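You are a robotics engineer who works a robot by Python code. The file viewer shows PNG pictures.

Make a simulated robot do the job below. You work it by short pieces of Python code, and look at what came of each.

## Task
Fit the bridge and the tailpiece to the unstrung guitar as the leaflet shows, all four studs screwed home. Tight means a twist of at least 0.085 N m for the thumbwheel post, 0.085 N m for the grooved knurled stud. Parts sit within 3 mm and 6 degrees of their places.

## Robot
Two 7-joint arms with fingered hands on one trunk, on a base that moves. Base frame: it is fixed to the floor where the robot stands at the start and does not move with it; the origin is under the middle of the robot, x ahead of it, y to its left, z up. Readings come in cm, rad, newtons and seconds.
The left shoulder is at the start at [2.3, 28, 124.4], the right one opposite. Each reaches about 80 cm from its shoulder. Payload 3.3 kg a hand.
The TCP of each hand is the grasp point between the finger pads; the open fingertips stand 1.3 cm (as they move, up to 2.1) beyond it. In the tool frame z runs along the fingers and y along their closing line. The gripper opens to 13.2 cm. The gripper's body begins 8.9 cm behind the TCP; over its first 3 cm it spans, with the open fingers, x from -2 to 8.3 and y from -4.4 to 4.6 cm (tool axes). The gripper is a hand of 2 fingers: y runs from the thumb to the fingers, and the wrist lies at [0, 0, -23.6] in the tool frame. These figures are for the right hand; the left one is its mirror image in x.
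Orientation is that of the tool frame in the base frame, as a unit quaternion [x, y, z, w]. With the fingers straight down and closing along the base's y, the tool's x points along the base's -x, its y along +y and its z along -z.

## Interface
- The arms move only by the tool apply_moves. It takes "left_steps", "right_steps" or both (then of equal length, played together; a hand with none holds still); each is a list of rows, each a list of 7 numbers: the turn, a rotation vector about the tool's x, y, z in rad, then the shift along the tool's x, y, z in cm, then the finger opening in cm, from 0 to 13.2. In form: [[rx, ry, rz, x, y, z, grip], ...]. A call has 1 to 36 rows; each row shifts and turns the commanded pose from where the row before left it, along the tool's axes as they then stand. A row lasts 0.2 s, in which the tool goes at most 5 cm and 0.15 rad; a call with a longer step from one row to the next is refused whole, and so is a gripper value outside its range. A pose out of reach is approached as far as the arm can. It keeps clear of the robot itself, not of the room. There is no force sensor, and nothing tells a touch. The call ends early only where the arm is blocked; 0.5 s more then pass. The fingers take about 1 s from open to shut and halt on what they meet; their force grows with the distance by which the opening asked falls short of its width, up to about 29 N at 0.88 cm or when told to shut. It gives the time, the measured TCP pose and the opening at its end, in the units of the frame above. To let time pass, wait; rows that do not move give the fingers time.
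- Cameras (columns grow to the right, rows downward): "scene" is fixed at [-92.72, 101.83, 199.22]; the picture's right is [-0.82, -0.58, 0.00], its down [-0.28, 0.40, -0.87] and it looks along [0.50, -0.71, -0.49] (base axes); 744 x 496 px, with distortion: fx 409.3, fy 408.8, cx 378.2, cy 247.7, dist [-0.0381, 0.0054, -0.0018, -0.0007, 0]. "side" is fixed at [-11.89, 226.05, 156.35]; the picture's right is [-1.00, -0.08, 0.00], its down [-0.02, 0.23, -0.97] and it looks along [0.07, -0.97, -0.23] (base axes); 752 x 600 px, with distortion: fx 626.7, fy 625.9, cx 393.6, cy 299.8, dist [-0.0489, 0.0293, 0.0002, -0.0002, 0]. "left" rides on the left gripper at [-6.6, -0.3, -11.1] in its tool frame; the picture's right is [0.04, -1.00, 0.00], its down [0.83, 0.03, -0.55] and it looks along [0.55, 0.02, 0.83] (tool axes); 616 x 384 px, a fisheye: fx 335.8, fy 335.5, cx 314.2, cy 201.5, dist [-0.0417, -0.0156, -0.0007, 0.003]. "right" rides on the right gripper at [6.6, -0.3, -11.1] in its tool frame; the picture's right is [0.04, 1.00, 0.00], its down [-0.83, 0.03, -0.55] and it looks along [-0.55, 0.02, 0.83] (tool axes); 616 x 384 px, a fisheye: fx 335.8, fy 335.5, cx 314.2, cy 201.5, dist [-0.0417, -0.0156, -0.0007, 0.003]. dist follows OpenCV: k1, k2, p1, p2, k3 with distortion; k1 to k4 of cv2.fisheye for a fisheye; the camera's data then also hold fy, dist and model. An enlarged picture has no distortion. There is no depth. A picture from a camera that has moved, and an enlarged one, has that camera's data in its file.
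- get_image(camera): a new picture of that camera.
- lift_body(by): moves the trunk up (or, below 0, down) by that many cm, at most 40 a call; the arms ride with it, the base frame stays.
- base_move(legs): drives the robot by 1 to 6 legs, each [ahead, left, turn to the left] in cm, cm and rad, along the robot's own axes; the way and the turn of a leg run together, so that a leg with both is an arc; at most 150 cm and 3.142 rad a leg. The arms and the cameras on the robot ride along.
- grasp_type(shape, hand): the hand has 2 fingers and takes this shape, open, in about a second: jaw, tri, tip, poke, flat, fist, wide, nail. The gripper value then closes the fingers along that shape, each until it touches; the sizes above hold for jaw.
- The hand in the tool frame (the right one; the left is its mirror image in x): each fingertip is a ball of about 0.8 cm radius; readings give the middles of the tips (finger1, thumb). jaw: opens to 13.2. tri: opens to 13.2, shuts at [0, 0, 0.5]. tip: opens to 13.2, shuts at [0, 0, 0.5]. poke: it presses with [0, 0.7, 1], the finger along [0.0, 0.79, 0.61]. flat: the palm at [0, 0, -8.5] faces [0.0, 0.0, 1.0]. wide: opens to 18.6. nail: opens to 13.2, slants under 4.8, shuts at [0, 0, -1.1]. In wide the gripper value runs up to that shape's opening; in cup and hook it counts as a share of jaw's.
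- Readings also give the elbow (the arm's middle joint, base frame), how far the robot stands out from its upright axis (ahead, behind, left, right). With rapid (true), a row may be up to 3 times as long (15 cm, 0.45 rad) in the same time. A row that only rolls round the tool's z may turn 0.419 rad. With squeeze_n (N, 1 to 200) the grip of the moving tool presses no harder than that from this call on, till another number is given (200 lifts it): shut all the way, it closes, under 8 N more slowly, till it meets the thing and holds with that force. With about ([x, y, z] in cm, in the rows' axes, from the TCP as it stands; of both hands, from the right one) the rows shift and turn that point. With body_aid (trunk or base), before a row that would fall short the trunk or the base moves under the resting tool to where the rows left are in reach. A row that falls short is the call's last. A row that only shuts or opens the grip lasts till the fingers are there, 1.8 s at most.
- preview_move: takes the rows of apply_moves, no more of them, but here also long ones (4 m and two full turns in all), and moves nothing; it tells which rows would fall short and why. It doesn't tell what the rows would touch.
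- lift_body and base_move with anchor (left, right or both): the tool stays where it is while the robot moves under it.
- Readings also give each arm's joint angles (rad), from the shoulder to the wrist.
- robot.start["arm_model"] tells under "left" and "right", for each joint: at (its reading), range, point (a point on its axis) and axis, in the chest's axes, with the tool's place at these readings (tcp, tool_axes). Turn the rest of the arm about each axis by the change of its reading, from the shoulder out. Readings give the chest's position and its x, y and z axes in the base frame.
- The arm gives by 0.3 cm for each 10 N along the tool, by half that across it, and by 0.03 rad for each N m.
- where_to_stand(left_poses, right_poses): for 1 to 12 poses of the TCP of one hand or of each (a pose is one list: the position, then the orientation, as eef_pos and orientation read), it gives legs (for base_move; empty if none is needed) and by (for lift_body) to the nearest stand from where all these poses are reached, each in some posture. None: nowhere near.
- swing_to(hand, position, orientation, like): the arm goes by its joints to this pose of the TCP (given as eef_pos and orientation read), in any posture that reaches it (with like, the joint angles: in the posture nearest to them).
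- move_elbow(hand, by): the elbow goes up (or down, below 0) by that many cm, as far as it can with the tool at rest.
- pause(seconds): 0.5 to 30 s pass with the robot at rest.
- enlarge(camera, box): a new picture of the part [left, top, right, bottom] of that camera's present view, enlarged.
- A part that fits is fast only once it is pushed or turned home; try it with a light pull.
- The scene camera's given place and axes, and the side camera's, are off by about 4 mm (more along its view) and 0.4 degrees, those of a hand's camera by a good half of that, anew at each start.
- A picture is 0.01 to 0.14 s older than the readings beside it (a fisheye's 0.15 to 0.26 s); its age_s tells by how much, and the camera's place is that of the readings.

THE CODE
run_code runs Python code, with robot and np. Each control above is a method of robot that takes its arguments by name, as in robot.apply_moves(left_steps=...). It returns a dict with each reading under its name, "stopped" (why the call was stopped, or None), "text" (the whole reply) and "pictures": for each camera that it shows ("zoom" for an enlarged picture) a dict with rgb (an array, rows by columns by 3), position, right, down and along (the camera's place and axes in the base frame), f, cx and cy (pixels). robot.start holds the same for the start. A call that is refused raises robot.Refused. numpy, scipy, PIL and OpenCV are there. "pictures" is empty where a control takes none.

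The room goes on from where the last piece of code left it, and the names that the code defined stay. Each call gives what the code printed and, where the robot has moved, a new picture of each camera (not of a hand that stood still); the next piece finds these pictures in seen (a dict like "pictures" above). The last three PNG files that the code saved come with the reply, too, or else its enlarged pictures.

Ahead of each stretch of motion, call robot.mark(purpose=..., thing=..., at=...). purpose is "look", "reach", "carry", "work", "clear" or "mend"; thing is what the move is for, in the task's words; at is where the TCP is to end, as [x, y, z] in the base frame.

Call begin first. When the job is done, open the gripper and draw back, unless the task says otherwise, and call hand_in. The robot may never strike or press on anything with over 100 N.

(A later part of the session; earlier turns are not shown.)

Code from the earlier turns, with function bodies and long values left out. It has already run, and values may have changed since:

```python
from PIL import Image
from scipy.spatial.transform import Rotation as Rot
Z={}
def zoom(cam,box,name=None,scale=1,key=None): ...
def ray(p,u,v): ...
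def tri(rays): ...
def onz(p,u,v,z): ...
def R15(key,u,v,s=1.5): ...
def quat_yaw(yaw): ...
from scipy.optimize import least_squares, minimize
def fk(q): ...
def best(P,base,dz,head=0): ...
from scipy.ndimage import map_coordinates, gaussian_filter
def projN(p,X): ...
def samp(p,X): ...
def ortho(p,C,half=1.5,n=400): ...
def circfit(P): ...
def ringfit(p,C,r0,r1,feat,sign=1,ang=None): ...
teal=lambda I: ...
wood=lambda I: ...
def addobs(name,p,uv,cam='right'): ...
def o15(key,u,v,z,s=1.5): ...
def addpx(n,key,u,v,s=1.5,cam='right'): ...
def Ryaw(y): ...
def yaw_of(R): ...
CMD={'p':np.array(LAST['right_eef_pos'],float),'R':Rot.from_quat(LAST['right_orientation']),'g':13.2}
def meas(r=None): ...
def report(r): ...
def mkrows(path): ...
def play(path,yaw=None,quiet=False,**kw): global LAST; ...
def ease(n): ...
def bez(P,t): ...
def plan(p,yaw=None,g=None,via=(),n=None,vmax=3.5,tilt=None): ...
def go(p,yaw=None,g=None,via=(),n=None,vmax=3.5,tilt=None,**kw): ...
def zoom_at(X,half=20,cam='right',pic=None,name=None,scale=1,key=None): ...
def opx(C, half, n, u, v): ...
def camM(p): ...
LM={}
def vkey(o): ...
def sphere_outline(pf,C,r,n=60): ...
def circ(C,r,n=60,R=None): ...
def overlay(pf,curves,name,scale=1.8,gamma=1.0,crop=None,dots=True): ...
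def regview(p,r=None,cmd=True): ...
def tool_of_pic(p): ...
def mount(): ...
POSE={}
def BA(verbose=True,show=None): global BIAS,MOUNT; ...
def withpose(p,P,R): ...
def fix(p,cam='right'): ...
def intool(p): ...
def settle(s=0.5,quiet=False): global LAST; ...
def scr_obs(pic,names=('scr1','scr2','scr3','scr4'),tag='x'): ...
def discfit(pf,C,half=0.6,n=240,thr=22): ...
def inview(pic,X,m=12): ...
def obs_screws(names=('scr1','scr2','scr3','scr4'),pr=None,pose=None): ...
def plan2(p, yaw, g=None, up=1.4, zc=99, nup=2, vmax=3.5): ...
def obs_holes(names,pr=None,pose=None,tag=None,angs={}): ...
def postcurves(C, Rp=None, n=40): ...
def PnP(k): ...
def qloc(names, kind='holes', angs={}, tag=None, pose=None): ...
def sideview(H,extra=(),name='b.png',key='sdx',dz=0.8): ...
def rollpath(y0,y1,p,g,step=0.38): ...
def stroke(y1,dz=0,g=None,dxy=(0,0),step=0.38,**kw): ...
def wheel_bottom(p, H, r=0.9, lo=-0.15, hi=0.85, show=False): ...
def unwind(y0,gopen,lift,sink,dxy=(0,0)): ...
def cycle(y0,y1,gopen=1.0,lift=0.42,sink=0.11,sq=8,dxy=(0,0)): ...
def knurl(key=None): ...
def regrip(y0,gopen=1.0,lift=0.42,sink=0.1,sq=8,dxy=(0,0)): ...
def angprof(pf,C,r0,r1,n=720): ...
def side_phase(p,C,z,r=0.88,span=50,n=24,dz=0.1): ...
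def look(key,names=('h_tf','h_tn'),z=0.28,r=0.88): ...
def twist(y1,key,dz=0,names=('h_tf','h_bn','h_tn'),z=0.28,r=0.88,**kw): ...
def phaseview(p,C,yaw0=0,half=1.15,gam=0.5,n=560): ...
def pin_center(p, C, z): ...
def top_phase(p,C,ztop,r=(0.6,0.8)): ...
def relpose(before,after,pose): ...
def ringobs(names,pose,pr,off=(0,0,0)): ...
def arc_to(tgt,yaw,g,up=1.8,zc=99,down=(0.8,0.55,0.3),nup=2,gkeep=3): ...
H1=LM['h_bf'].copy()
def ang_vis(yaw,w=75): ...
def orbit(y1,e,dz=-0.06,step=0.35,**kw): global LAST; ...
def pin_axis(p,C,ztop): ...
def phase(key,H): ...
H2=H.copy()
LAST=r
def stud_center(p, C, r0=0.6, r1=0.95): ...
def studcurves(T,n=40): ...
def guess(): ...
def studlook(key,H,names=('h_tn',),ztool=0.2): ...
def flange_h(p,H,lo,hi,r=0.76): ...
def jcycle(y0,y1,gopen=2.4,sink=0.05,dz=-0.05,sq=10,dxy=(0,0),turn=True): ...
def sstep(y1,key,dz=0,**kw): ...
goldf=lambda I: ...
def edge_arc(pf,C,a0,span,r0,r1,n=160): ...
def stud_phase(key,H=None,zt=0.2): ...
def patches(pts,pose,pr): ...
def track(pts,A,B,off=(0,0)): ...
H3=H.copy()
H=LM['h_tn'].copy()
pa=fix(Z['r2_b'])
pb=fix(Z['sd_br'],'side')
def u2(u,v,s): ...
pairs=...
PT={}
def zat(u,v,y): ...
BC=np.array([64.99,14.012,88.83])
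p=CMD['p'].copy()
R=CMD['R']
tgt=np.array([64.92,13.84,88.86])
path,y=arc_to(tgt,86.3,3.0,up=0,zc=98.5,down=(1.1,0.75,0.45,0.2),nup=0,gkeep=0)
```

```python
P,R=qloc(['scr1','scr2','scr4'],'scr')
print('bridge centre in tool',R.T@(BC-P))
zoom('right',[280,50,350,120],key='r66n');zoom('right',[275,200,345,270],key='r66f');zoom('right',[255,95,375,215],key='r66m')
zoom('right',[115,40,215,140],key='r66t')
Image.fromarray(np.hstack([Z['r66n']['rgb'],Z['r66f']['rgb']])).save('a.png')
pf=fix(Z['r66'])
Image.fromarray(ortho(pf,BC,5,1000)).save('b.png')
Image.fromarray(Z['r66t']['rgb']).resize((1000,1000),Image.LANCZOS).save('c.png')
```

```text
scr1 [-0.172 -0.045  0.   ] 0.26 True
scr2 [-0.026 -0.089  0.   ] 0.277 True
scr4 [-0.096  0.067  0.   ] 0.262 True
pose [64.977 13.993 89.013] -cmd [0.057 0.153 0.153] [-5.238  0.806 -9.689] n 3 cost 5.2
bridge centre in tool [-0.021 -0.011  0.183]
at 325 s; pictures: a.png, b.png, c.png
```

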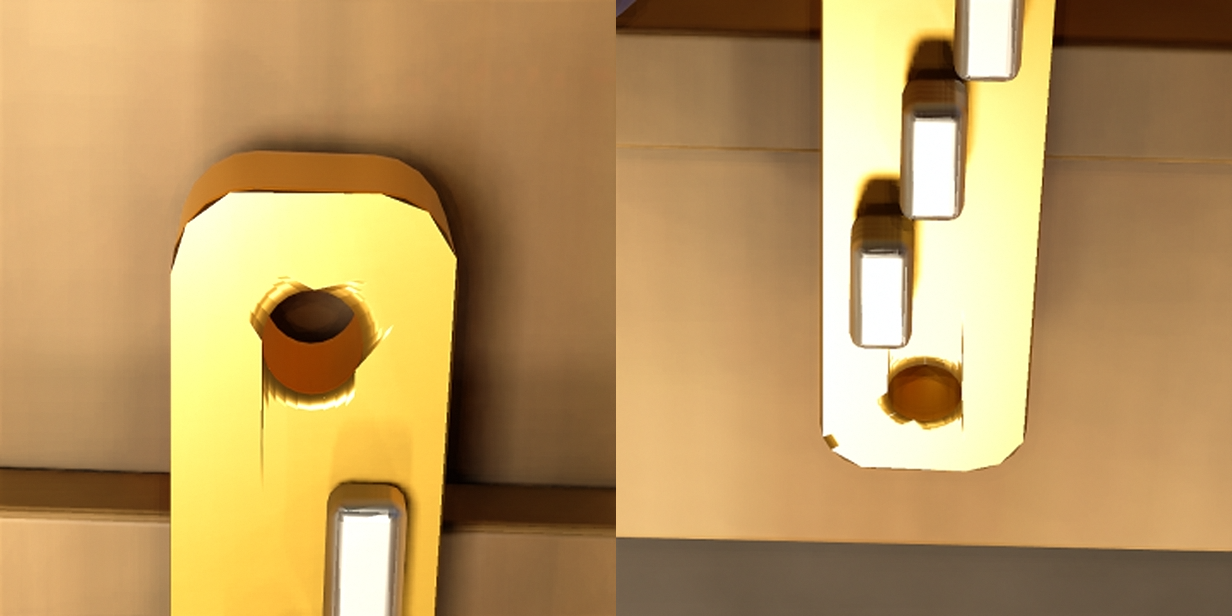

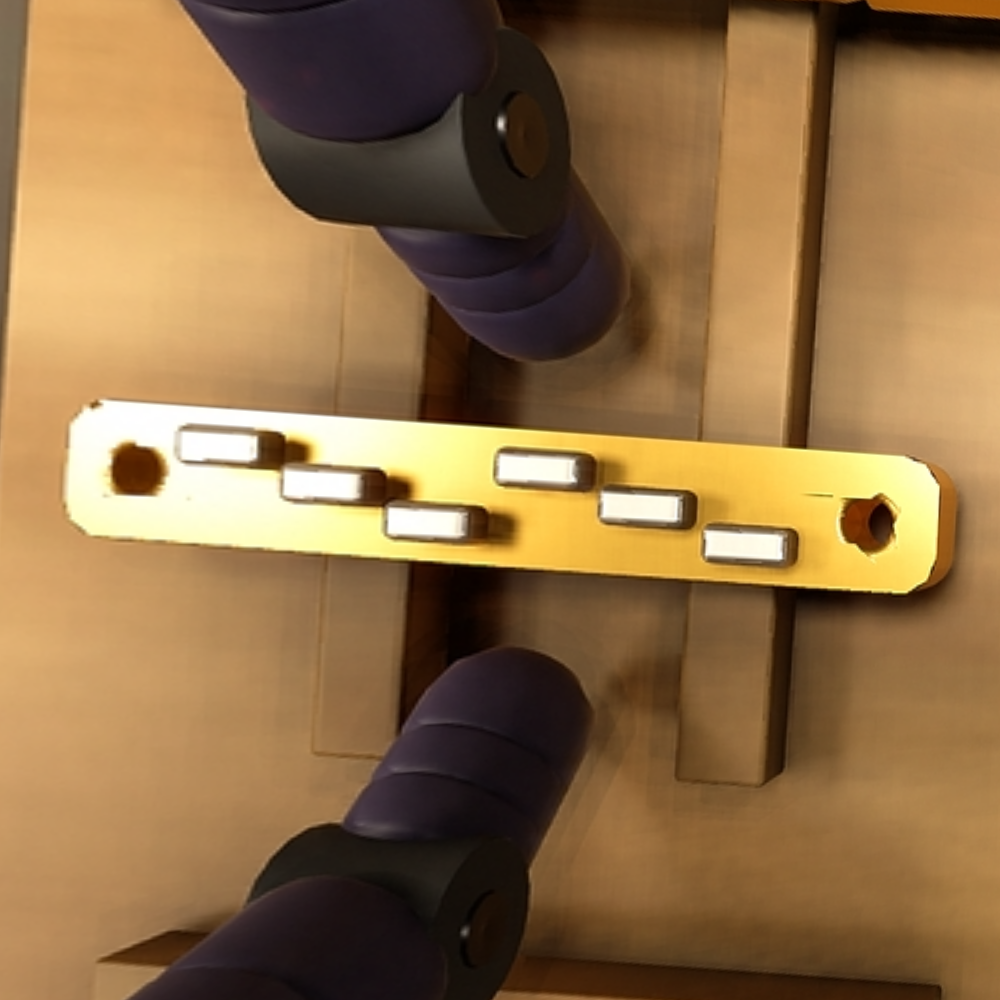

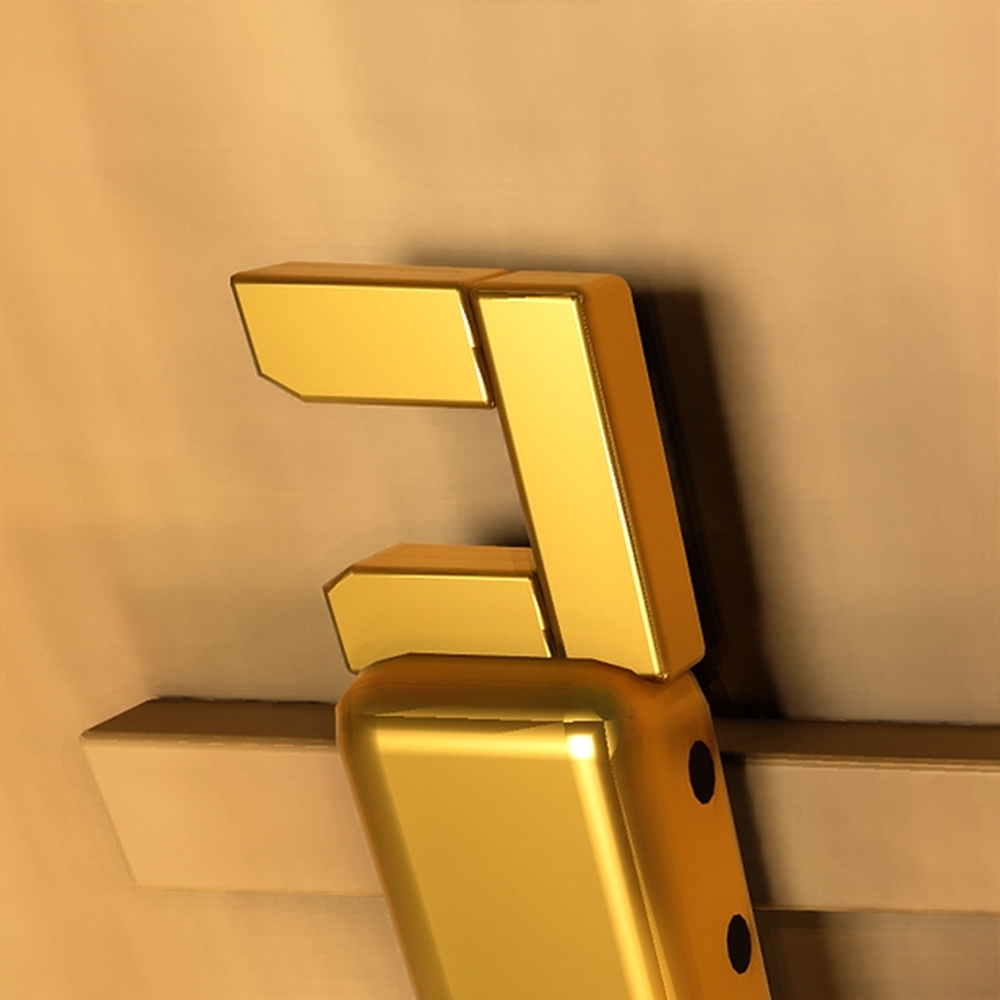

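```python
p=CMD['p']+[0,0,-0.19];R=CMD['R']
play([(p,R,2.6),(p,R,0.0)],quiet=True,squeeze_n=20);settle(0.5)
P,Rm=qloc(['scr1','scr2','scr4'],'scr')
print('bridge centre in tool',Rm.T@(BC-P))
zoom('right',[200,0,420,330],key='r67',name='a.png',scale=1.6)
zoom_at(BC,14,'side',name='b.png',scale=1.6,key='sd67')
```

```text
t 327.1 pos [65.09 14.   88.76] err [0.17 0.16 0.09] rot err(mrad,base) [ -4.195   1.551 -10.405] yaw 86.3 open 0.98 tips [[0.04, 1.18, 0.46], [-0.09, -1.21, 0.39]] q [1.761, 0.038, -2.063, 1.546, -1.093, 0.185, -0.003] stopped None
scr1 [-0.132 -0.024  0.   ] 0.264 True
scr2 [ 0.014 -0.049  0.   ] 0.276 True
scr4 [-0.07   0.102  0.   ] 0.262 True
pose [65.069 13.971 88.798] -cmd [0.149 0.131 0.128] [-4.58   1.723 -9.509] n 3 cost 7.7
bridge centre in tool [-0.035  0.082 -0.032]
at 327 s; pictures: scene, right, side, a.png, b.png
```

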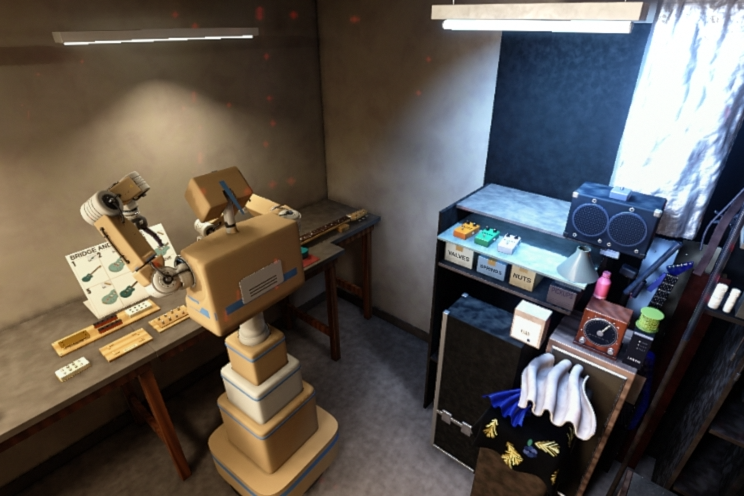

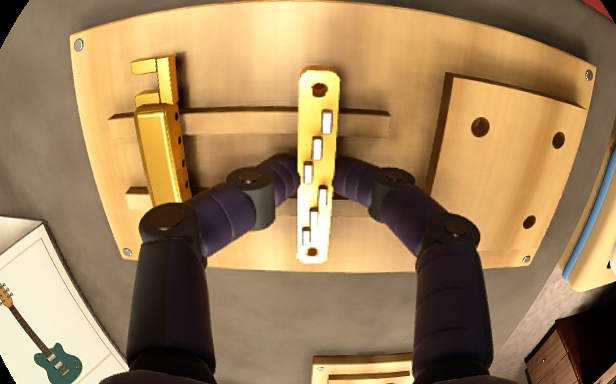

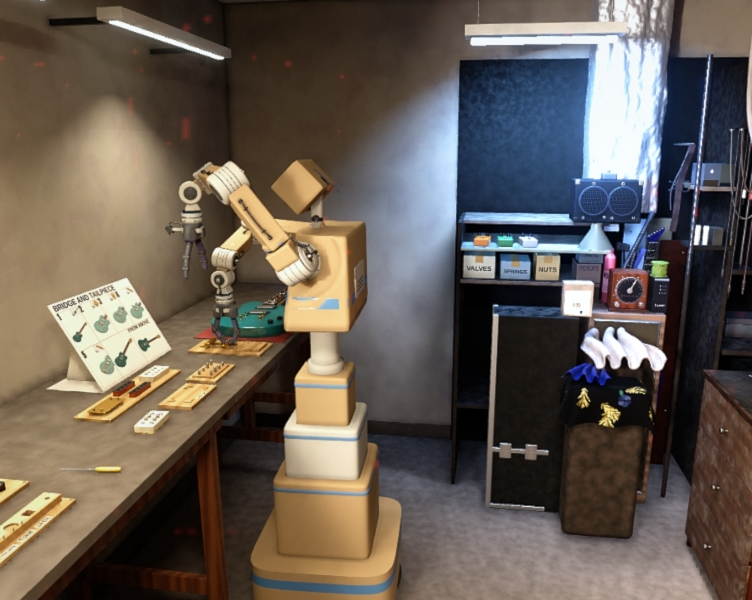

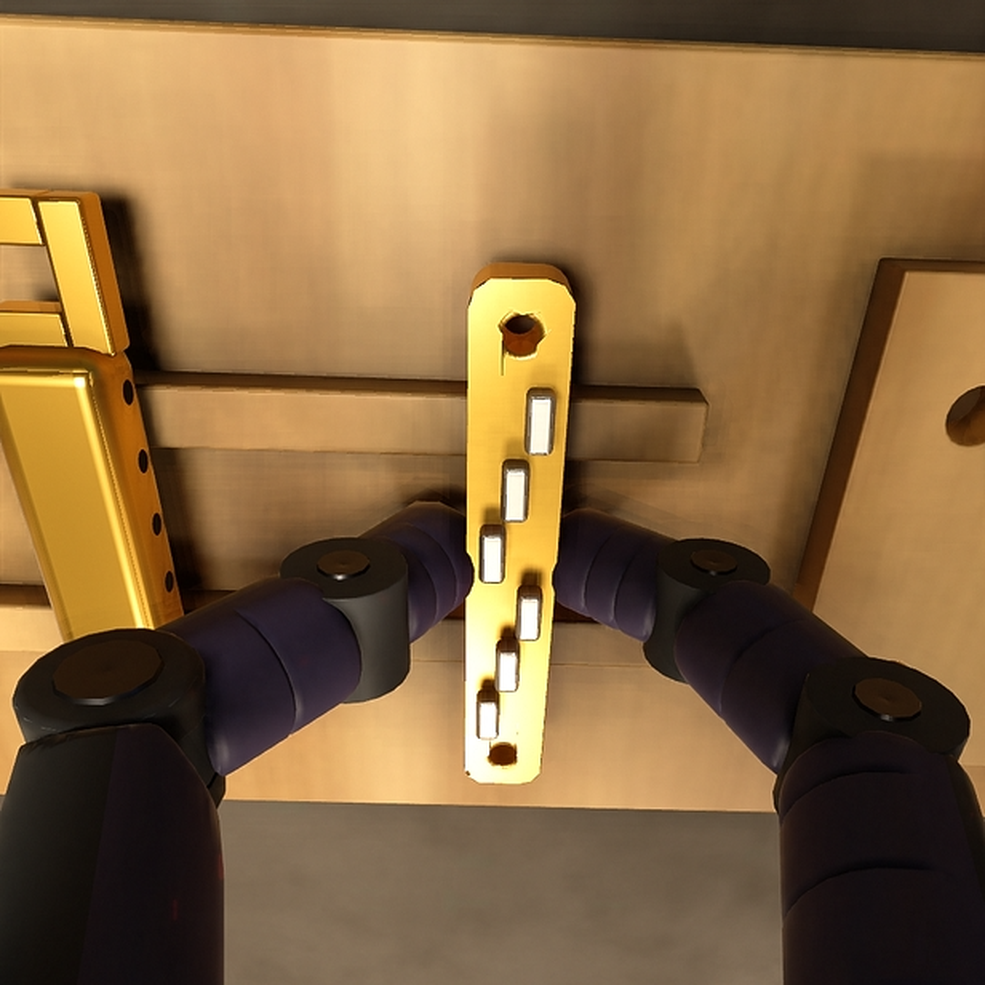

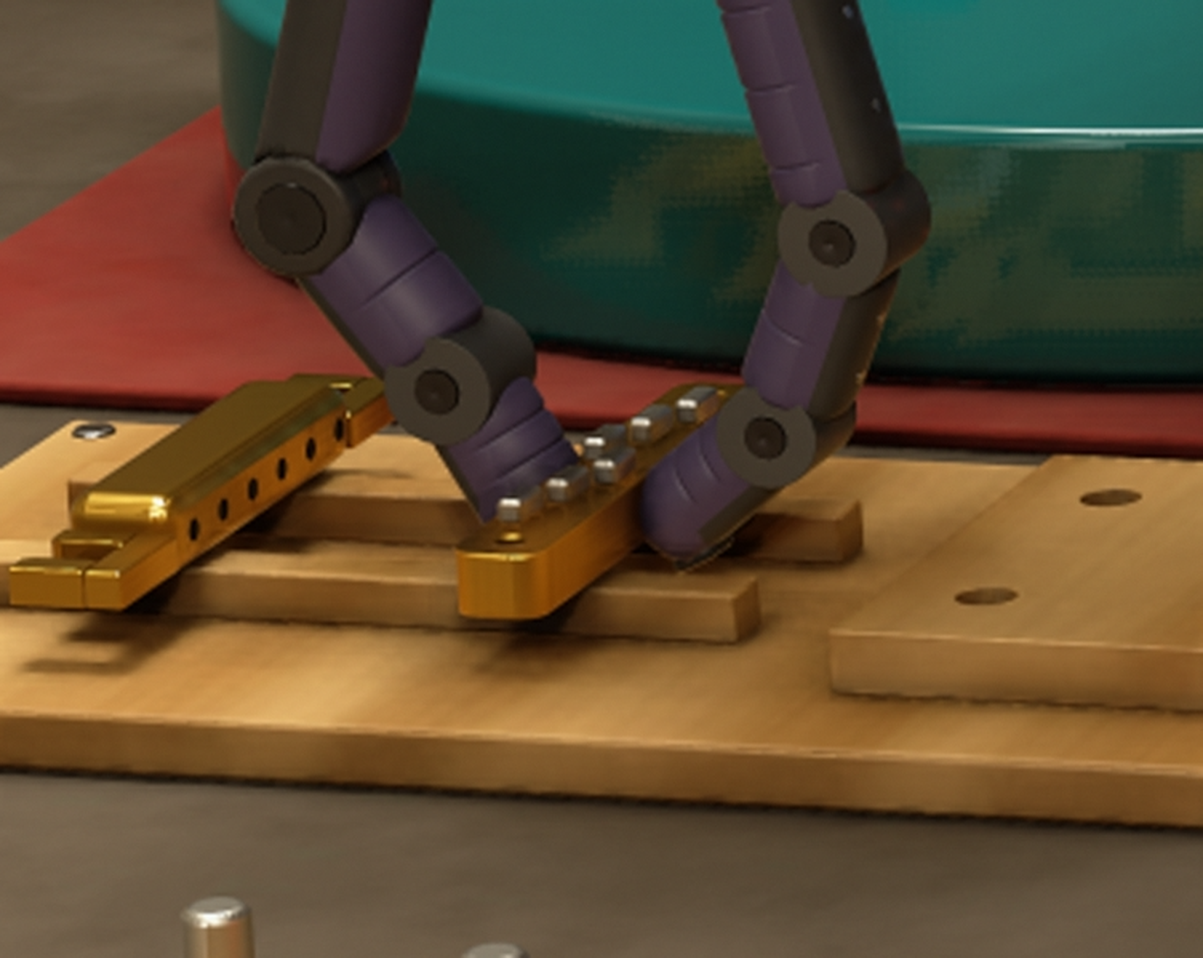

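```python
tgt=np.array([63.43,-15.16,93.9])
robot.mark(purpose='carry',thing='bridge',at=[63.43,-15.16,92.3])
path,y=arc_to(tgt,-3.7,0.0,up=2.0,zc=98.5,down=(0.6,0.3),nup=2,gkeep=0)
print(np.round([q[0] for q in path],1))
play(path,y,quiet=True);settle(0.5)
zoom('right',[200,0,420,330],key='r68',name='a.png',scale=1.6)
BM=(H1+H2)/2
zoom_at(BM+[0,0,1.5],20,'side',name='b.png',scale=1.6,key='sd68')
```

```text
[[ 64.9  13.8  89.7]
 [ 64.9  13.8  90.7]
 [ 64.9  13.6  91.7]
 [ 64.9  13.   92.9]
 [ 64.8  11.7  93.9]
 [ 64.7   9.8  94.9]
 [ 64.6   7.3  95.8]
 [ 64.4   4.3  96.5]
 [ 64.3   1.   96.9]
 [ 64.1  -2.4  97.2]
 [ 63.9  -5.6  97.2]
 [ 63.8  -8.6  97. ]
 [ 63.6 -11.1  96.7]
 [ 63.5 -13.   96.3]
 [ 63.5 -14.3  95.8]
 [ 63.4 -15.   95.3]
 [ 63.4 -15.2  94.8]
 [ 63.4 -15.2  94.2]
 [ 63.4 -15.2  93.9]]
t 332.6 pos [ 63.3  -15.    94.07] err [-0.13  0.16  0.17] rot err(mrad,base) [ 0.194  6.    -1.465] yaw -3.7 open 0.98 tips [[0.04, 1.18, 0.46], [-0.09, -1.21, 0.39]] q [1.979, 0.913, -2.154, 1.826, -1.26, 0.162, 0.92] stopped None
at 333 s; pictures: scene, right, side, a.png, b.png
```

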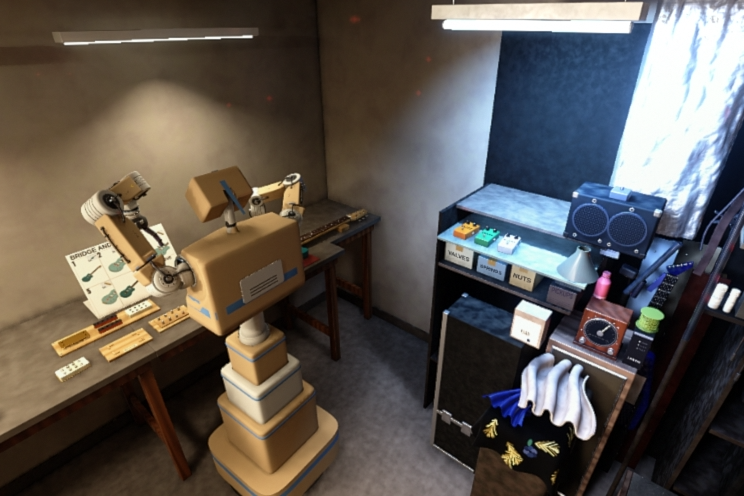

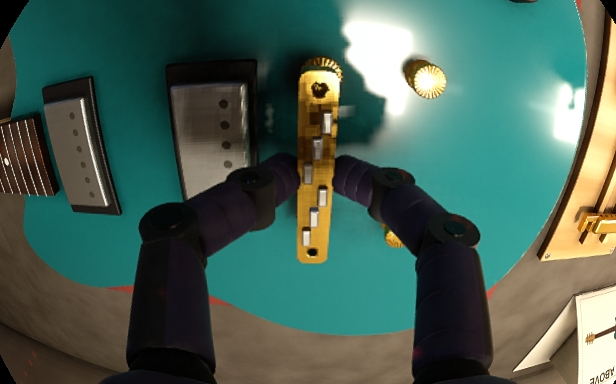

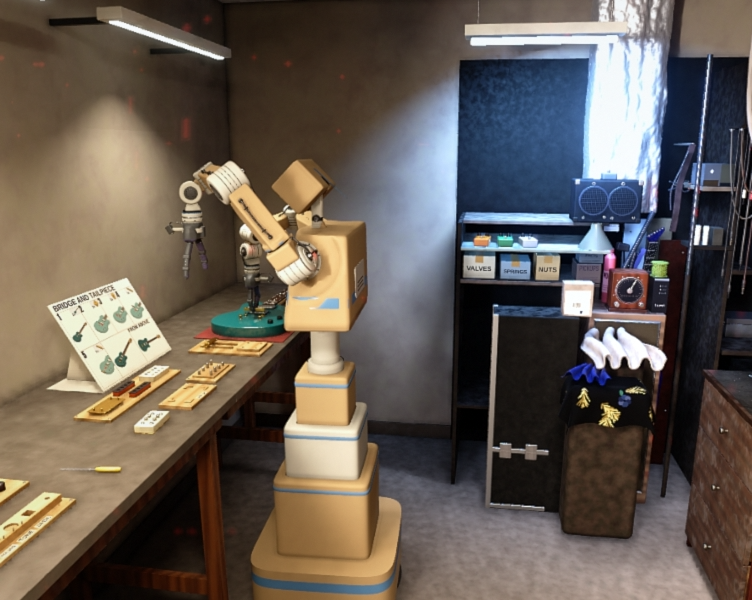

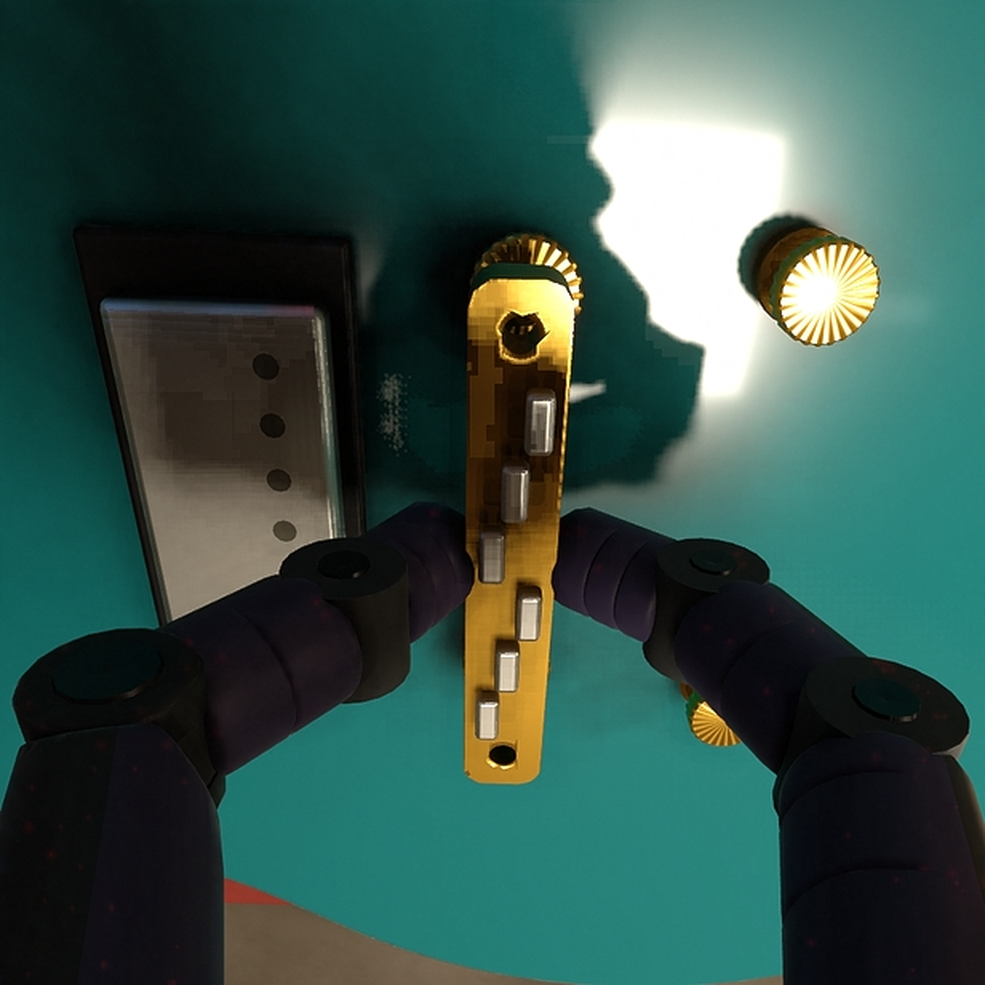

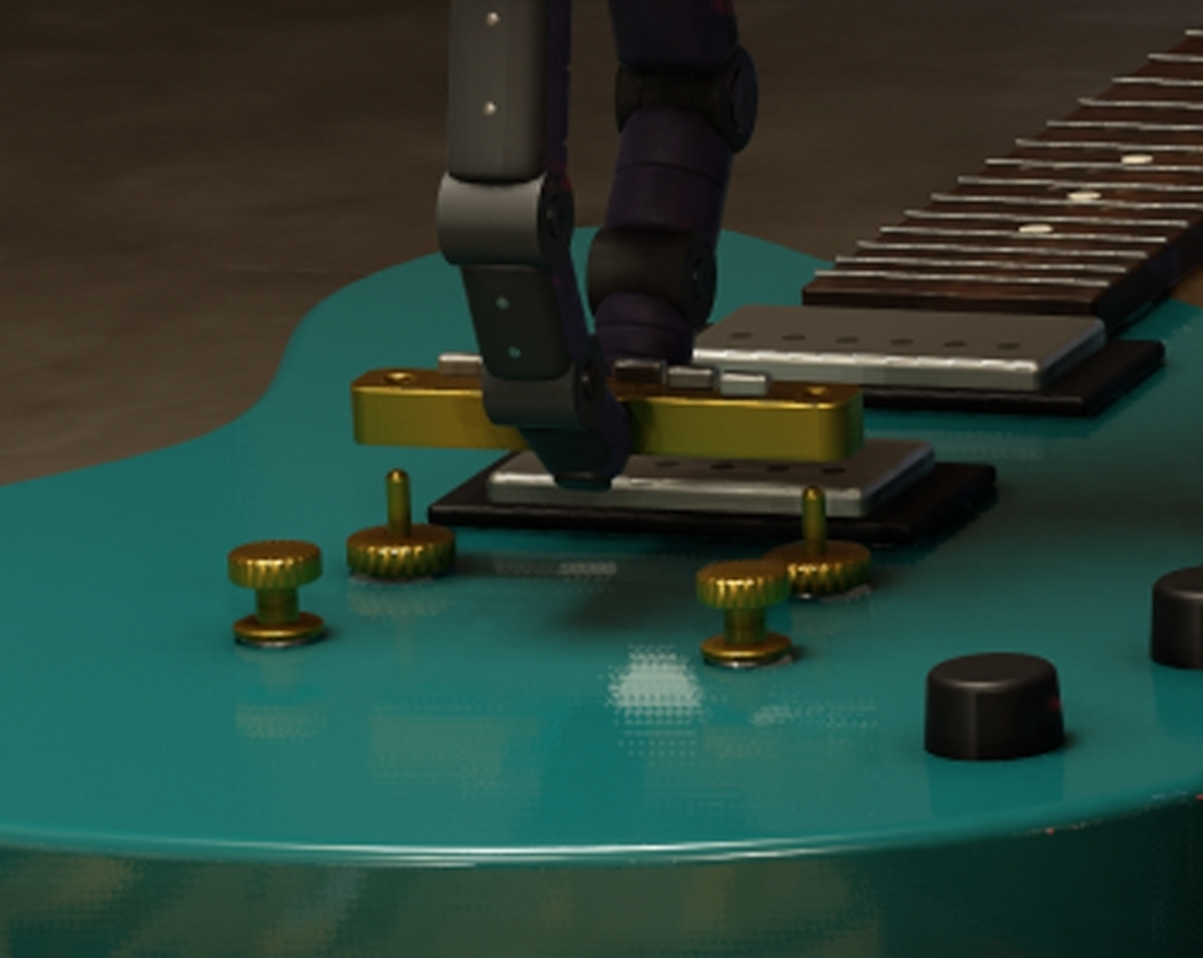

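```python
def blob(pf,C,half=0.45,n=120):
    C=np.array(C,float)
    for it in range(3):
        im=np.log(ortho(pf,C,half,n).astype(float).sum(2)+20);im=gaussian_filter(im,1.5)
        th=np.linspace(0,2*np.pi,48,endpoint=False);rr=np.linspace(0.08,0.4,60);s=2*half/(n-1);Q=[]
        for t in th:
            I=map_coordinates(im,[(n-1)/2+rr*np.sin(t)/s,(n-1)/2+rr*np.cos(t)/s],order=1);r=rr[np.gradient(I).argmax()]
            Q.append([r*np.cos(t),r*np.sin(t)])
        Q=np.array(Q);f=least_squares(lambda c:np.linalg.norm(Q-c[:2],axis=1)-c[2],[0,0,0.22],loss='soft_l1',f_scale=0.01)
        C=opx(C,half,n,(n-1)/2+f.x[0]/s,(n-1)/2+f.x[1]/s)
    return C,f.x[2],np.median(np.abs(f.fun))
ST2=H+[0,0,1.41];ST1=H3+[0,0,1.42]
def gloc(pps=(2,3,4,5),studs=('ST2',),tag='g',pose=None,verbose=True):
    pr=robot.get_image(camera='right')['pictures']['right'];k=vkey((None,'right',pr))
    P0,R0=tool_of_pic(pr);P,R=pose or (P0,R0);tm,Mm=mount();E=np.array(LAST['right_eef_pos']);Pg,Rg=guess()
    items=[(f'pp{i}',LM[f'pp{i}']) for i in pps]+[(s,globals()[s]) for s in studs];zs={}
    for nm,X in items: zs[nm]=zoom_at(X,28,'right',pic=pr)
    for rep in range(2):
        obs=[]
        for nm,X in items:
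            pf=withpose(zs[nm],P,R)
            if nm.startswith('pp'): C,r,e=blob(pf,X)
            else: C=stud_center(zs[nm],X) if k in POSE or POSE.setdefault(k,(P,R)) else None;r=e=0
            d=R.T@(C-pf['position']);obs.append((X,d/np.linalg.norm(d)))
            if verbose and rep==1: print(nm,C-X,round(r,3),round(e,3))
        def res(x):
            Pp=P0+x[:3];Rp=Rot.from_rotvec(x[3:]).as_matrix()@R0;out=[]
            for X,D in obs:
                c=Rp.T@(X-Pp)-tm;out.append((c-D*(c@D))/0.012)
            out+=[x[:3]/0.08,x[3:]/0.003,(Pp-E)/0.08,Rot.from_matrix(Rp@Rg.T).as_rotvec()/0.006]
            return np.concatenate(out)
        s=least_squares(res,np.zeros(6),loss='soft_l1',f_scale=2);P=P0+s.x[:3];R=Rot.from_rotvec(s.x[3:]).as_matrix()@R0;POSE[k]=(P,R)
    print('pose',P,'-cmd',P-CMD['p'],(Rot.from_matrix(R)*CMD['R'].inv()).as_rotvec()*1000,'cost',round(s.cost,1))
    return P,R
P,R=gloc()
zoom('right',[280,45,360,125],key='r68n');zoom('right',[275,195,355,275],key='r68f')
pn=fix(Z['r68n']);pff=fix(Z['r68f'])
a=overlay(pn,[circ(H2+[0,0,0.56],0.9),circ(H2+[0,0,1.6],0.2,20)],None,1.0,0.6);b=overlay(pff,[circ(H1+[0,0,0.56],0.9)],None,1.0,0.6)
Image.fromarray(np.hstack([a,b])).save('a.png')
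```

```text
pp2 [0.006 0.006 0.   ] 0.213 0.002
pp3 [0.012 0.008 0.   ] 0.214 0.002
pp4 [0.019 0.009 0.   ] 0.215 0.001
pp5 [0.025 0.011 0.   ] 0.215 0.001
ST2 [ 0.001 -0.     0.   ] 0 0
pose [ 63.262 -15.106  94.017] -cmd [-0.168  0.054  0.117] [-2.498  4.397 -3.602] cost 6.7
at 333 s; pictures: a.png
```

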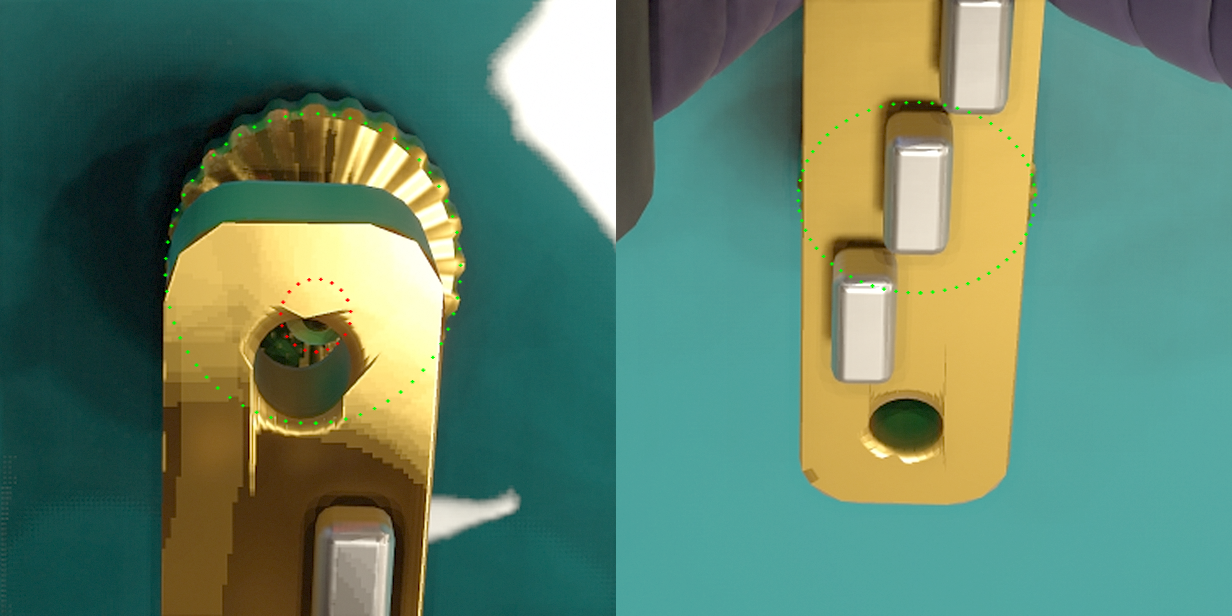

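```python
ps=fix(Z['sd68'],'side')
Xn,e1=tri([ray(pn,302,368),ray(ps,*u2(814,392,1.6))]);Xf,e2=tri([ray(pff,290,425),ray(ps,*u2(400,378,1.6))])
print(Xn,e1,Xf,e2,np.linalg.norm(Xn-Xf))
for z in [93.9,94.0,94.1]:
    a=onz(pn,302,368,z);b=onz(pff,290,425,z);print(z,a-H2,b-H1,np.linalg.norm(a-b))
print('bottom',onz(pn,302,320,Xn[2]-1.03)-H2)
def sidept(ps,u,v,s,X0):
    # point on the vertical plane through the bridge line
    o,d=ray(ps,*u2(u,v,s));n=np.array([0.072,0.997,0]);return o+d*((X0-o)@n)/(d@n)
print('pin tips',sidept(ps,813,486,1.6,H2)-H2,sidept(ps,397,469,1.6,H1)-H1)
print('holes',sidept(ps,814,392,1.6,Xn)-H2,sidept(ps,400,378,1.6,Xf)-H1)
zoom_at(H2+[0,0,2.0],8,'side',key='sd68n');zoom_at(H1+[0,0,2.0],8,'side',key='sd68f')
ims=[]
for k,Hh,X in (('sd68f',H1,Xf),('sd68n',H2,Xn)):
    pf=fix(Z[k],'side');u,v=(projN(pf,Hh+[0,0,2.0])*3).astype(int)
    ims.append(overlay(pf,[Hh+np.linspace(0,3.3,34)[:,None]*[0,0,1],circ(X,0.26,20)],None,3,0.7,crop=(u-330,v-400,u+330,v+400)))
Image.fromarray(np.hstack(ims)).save('a.png')
```

```text
[ 59.652 -14.761  94.2  ] [0.041, 0.041] [ 66.999 -15.263  94.145] [0.033, 0.033] 7.364315795939563
93.9 [-0.081 -0.09   3.047] [ 0.027 -0.062  3.045] 7.50618125457849
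94.0 [-0.107 -0.091  3.147] [-0.064 -0.058  3.145] 7.441124588216392
94.1 [-0.133 -0.091  3.247] [-0.155 -0.055  3.245] 7.376067921854303
bottom [-0.146 -0.08   2.317]
pin tips [-0.006  0.     1.728] [-0.005  0.     1.721]
holes [-0.075 -0.086  3.354] [-0.126 -0.053  3.311]
at 333 s; pictures: a.png
```

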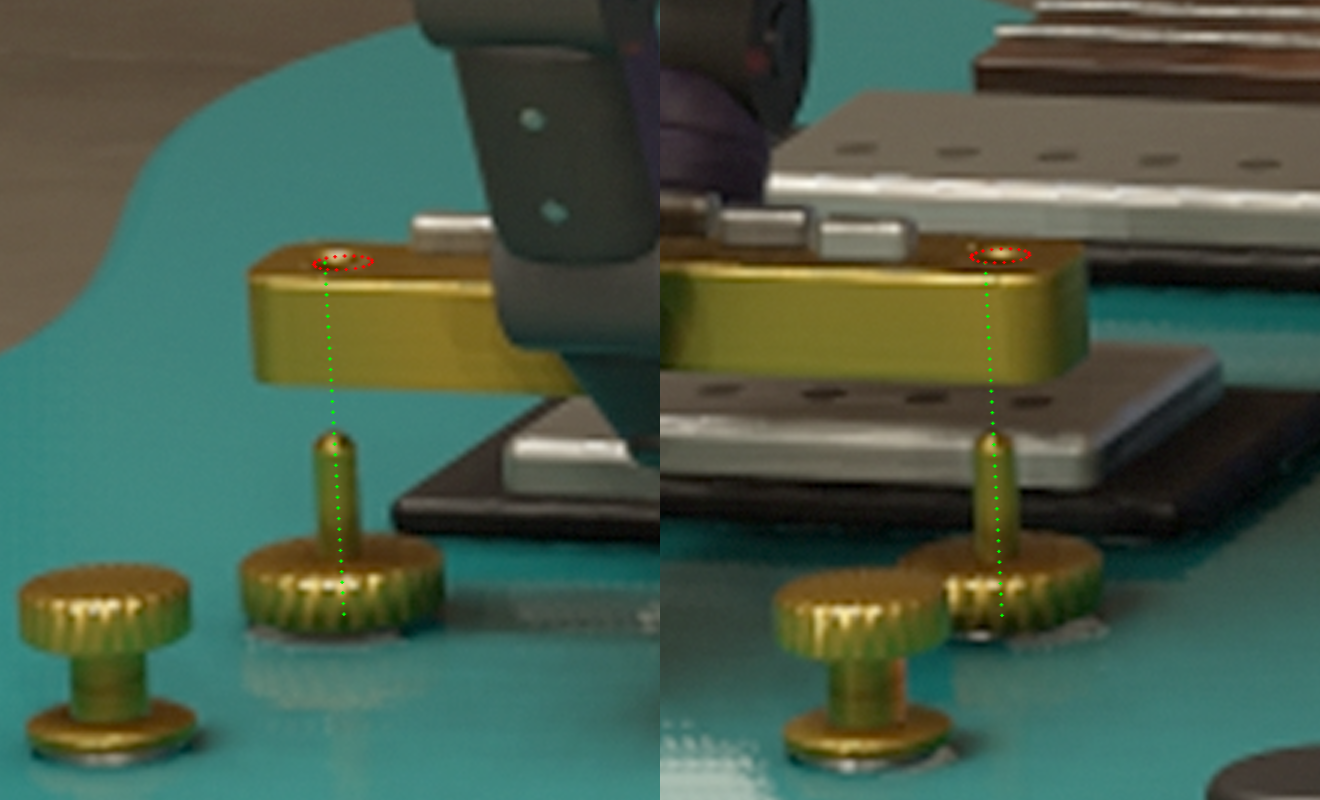

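```python
p=CMD['p']+[0.08,0.05,0];R=Ryaw(-3.85)
play([(p+[0,0,-0.2],R,0.0),(p+[0,0,-0.45],R,0.0),(p+[0,0,-0.68],R,0.0),(p+[0,0,-0.9],R,0.0)],-3.85,quiet=True);settle(0.5)
def blook(key,pps=(3,4,5)):
    P,R=gloc(pps=pps,verbose=False)
    zoom('right',[280,45,360,125],key=f'r{key}n');zoom('right',[275,195,355,275],key=f'r{key}f')
    pn=fix(Z[f'r{key}n']);pff=fix(Z[f'r{key}f'])
    a=overlay(pn,[circ(H2+[0,0,1.55],0.2,20)],None,1.0,0.6);b=overlay(pff,[circ(H1+[0,0,1.55],0.2,20)],None,1.0,0.6)
    Image.fromarray(np.hstack([a,b])).save('a.png')
    zoom_at(H2+[0,0,1.4],8,'side',key=f'sd{key}n');zoom_at(H1+[0,0,1.4],8,'side',key=f'sd{key}f')
    ims=[]
    for k,Hh in ((f'sd{key}f',H1),(f'sd{key}n',H2)):
        pf=fix(Z[k],'side');u,v=(projN(pf,Hh+[0,0,1.4])*3).astype(int)
        ims.append(overlay(pf,[Hh+np.arange(0,2.6,0.5)[:,None]*[0,0,1]+[0.05,0.7,0.06]],None,3,0.7,crop=(u-330,v-330,u+330,v+330)))
    Image.fromarray(np.hstack(ims)).save('b.png')
    return P,R
P,R=blook('69')
```

```text
t 334.1 pos [ 63.49 -14.87  93.39] err [-0.02  0.24  0.39] rot err(mrad,base) [-1.798  6.065 -8.844] yaw -3.9 open 0.98 tips [[0.04, 1.18, 0.46], [-0.09, -1.21, 0.39]] q [1.983, 0.899, -2.192, 1.819, -1.222, 0.162, 0.932] stopped None
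pose [ 63.374 -14.969  93.167] -cmd [-0.136  0.141  0.167] [ -1.832   5.879 -10.009] cost 8.0
at 334 s; pictures: scene, right, side, a.png, b.png
```

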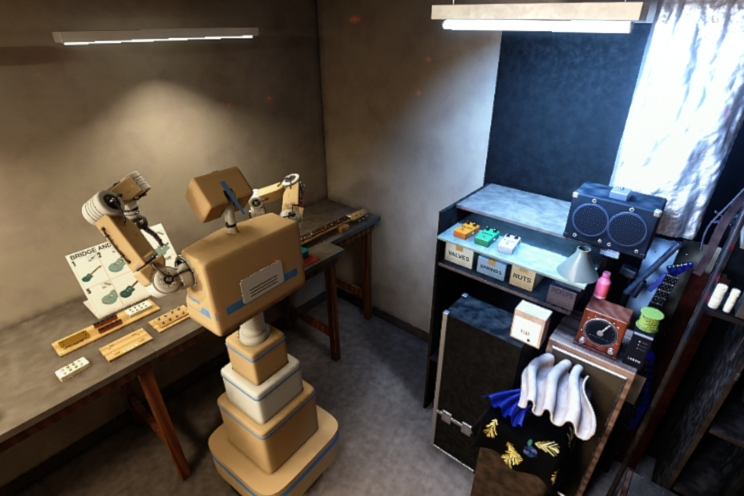

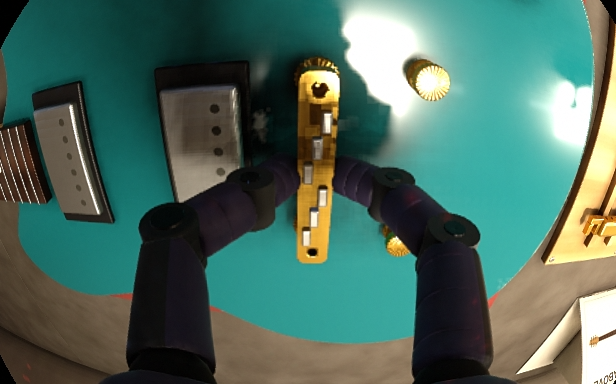

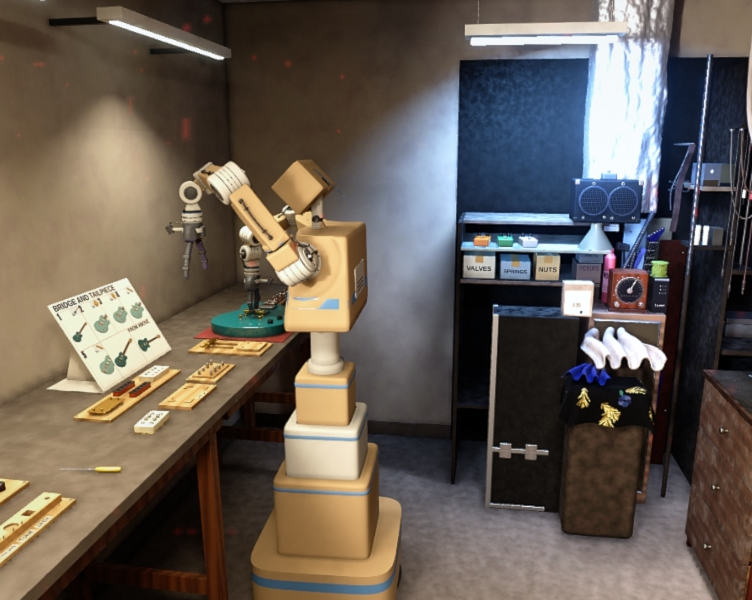

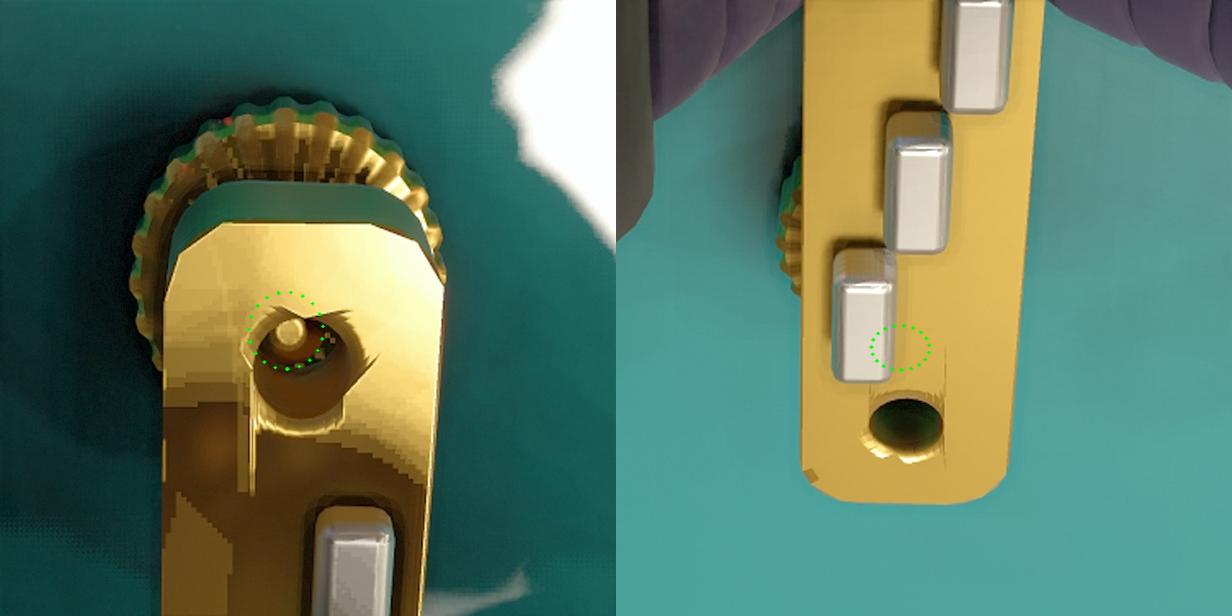

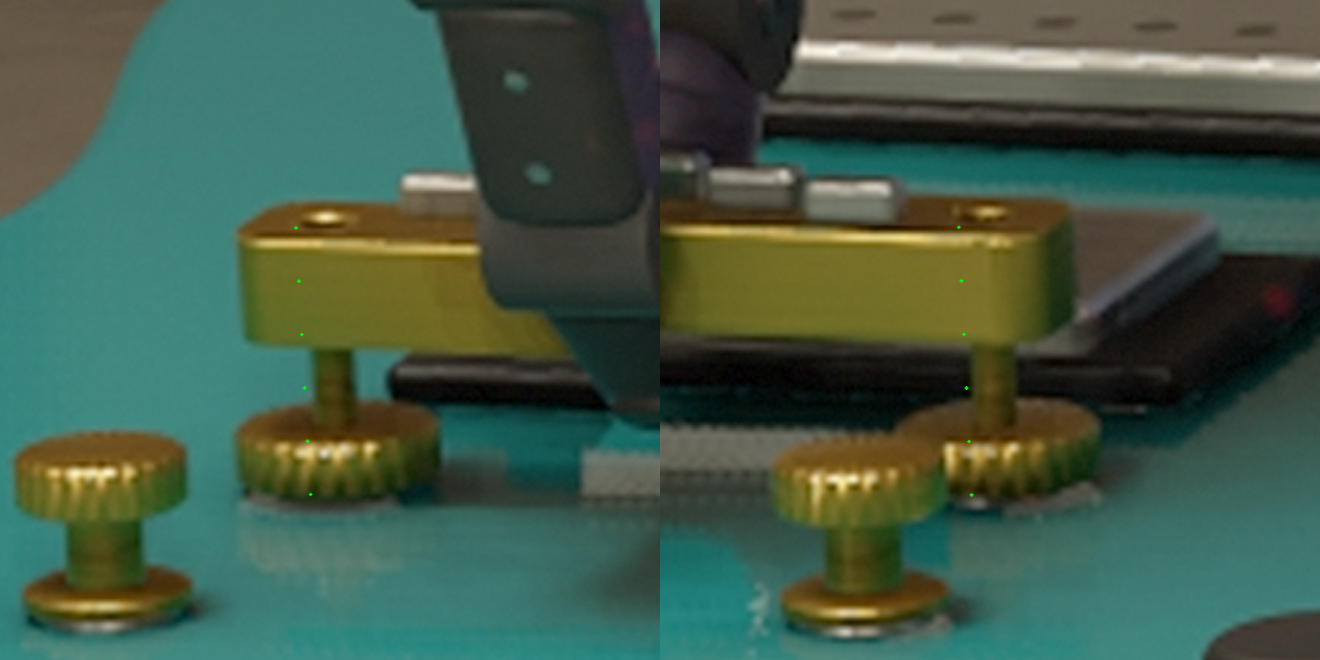

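```python
robot.mark(purpose='work',thing='bridge',at=[63.45,-15.05,92.2])
p=CMD['p']+[0.0,-0.05,0];R=CMD['R']
play([(p+[0,0,-d],R,0.0) for d in (0.25,0.5,0.75,0.95,1.15)],quiet=True);settle(0.5)
P,R=blook('70')
```

```text
t 335.9 pos [ 63.55 -14.97  92.16] err [0.04 0.19 0.31] rot err(mrad,base) [ 0.134  3.999 -8.844] yaw -3.9 open 0.99 tips [[0.04, 1.18, 0.46], [-0.09, -1.21, 0.39]] q [1.953, 0.897, -2.196, 1.805, -1.199, 0.145, 0.922] stopped None
pose [ 63.425 -15.025  92.169] -cmd [-0.085  0.135  0.319] [ -0.243   4.6   -10.135] cost 4.0
at 336 s; pictures: scene, right, side, a.png, b.png
```

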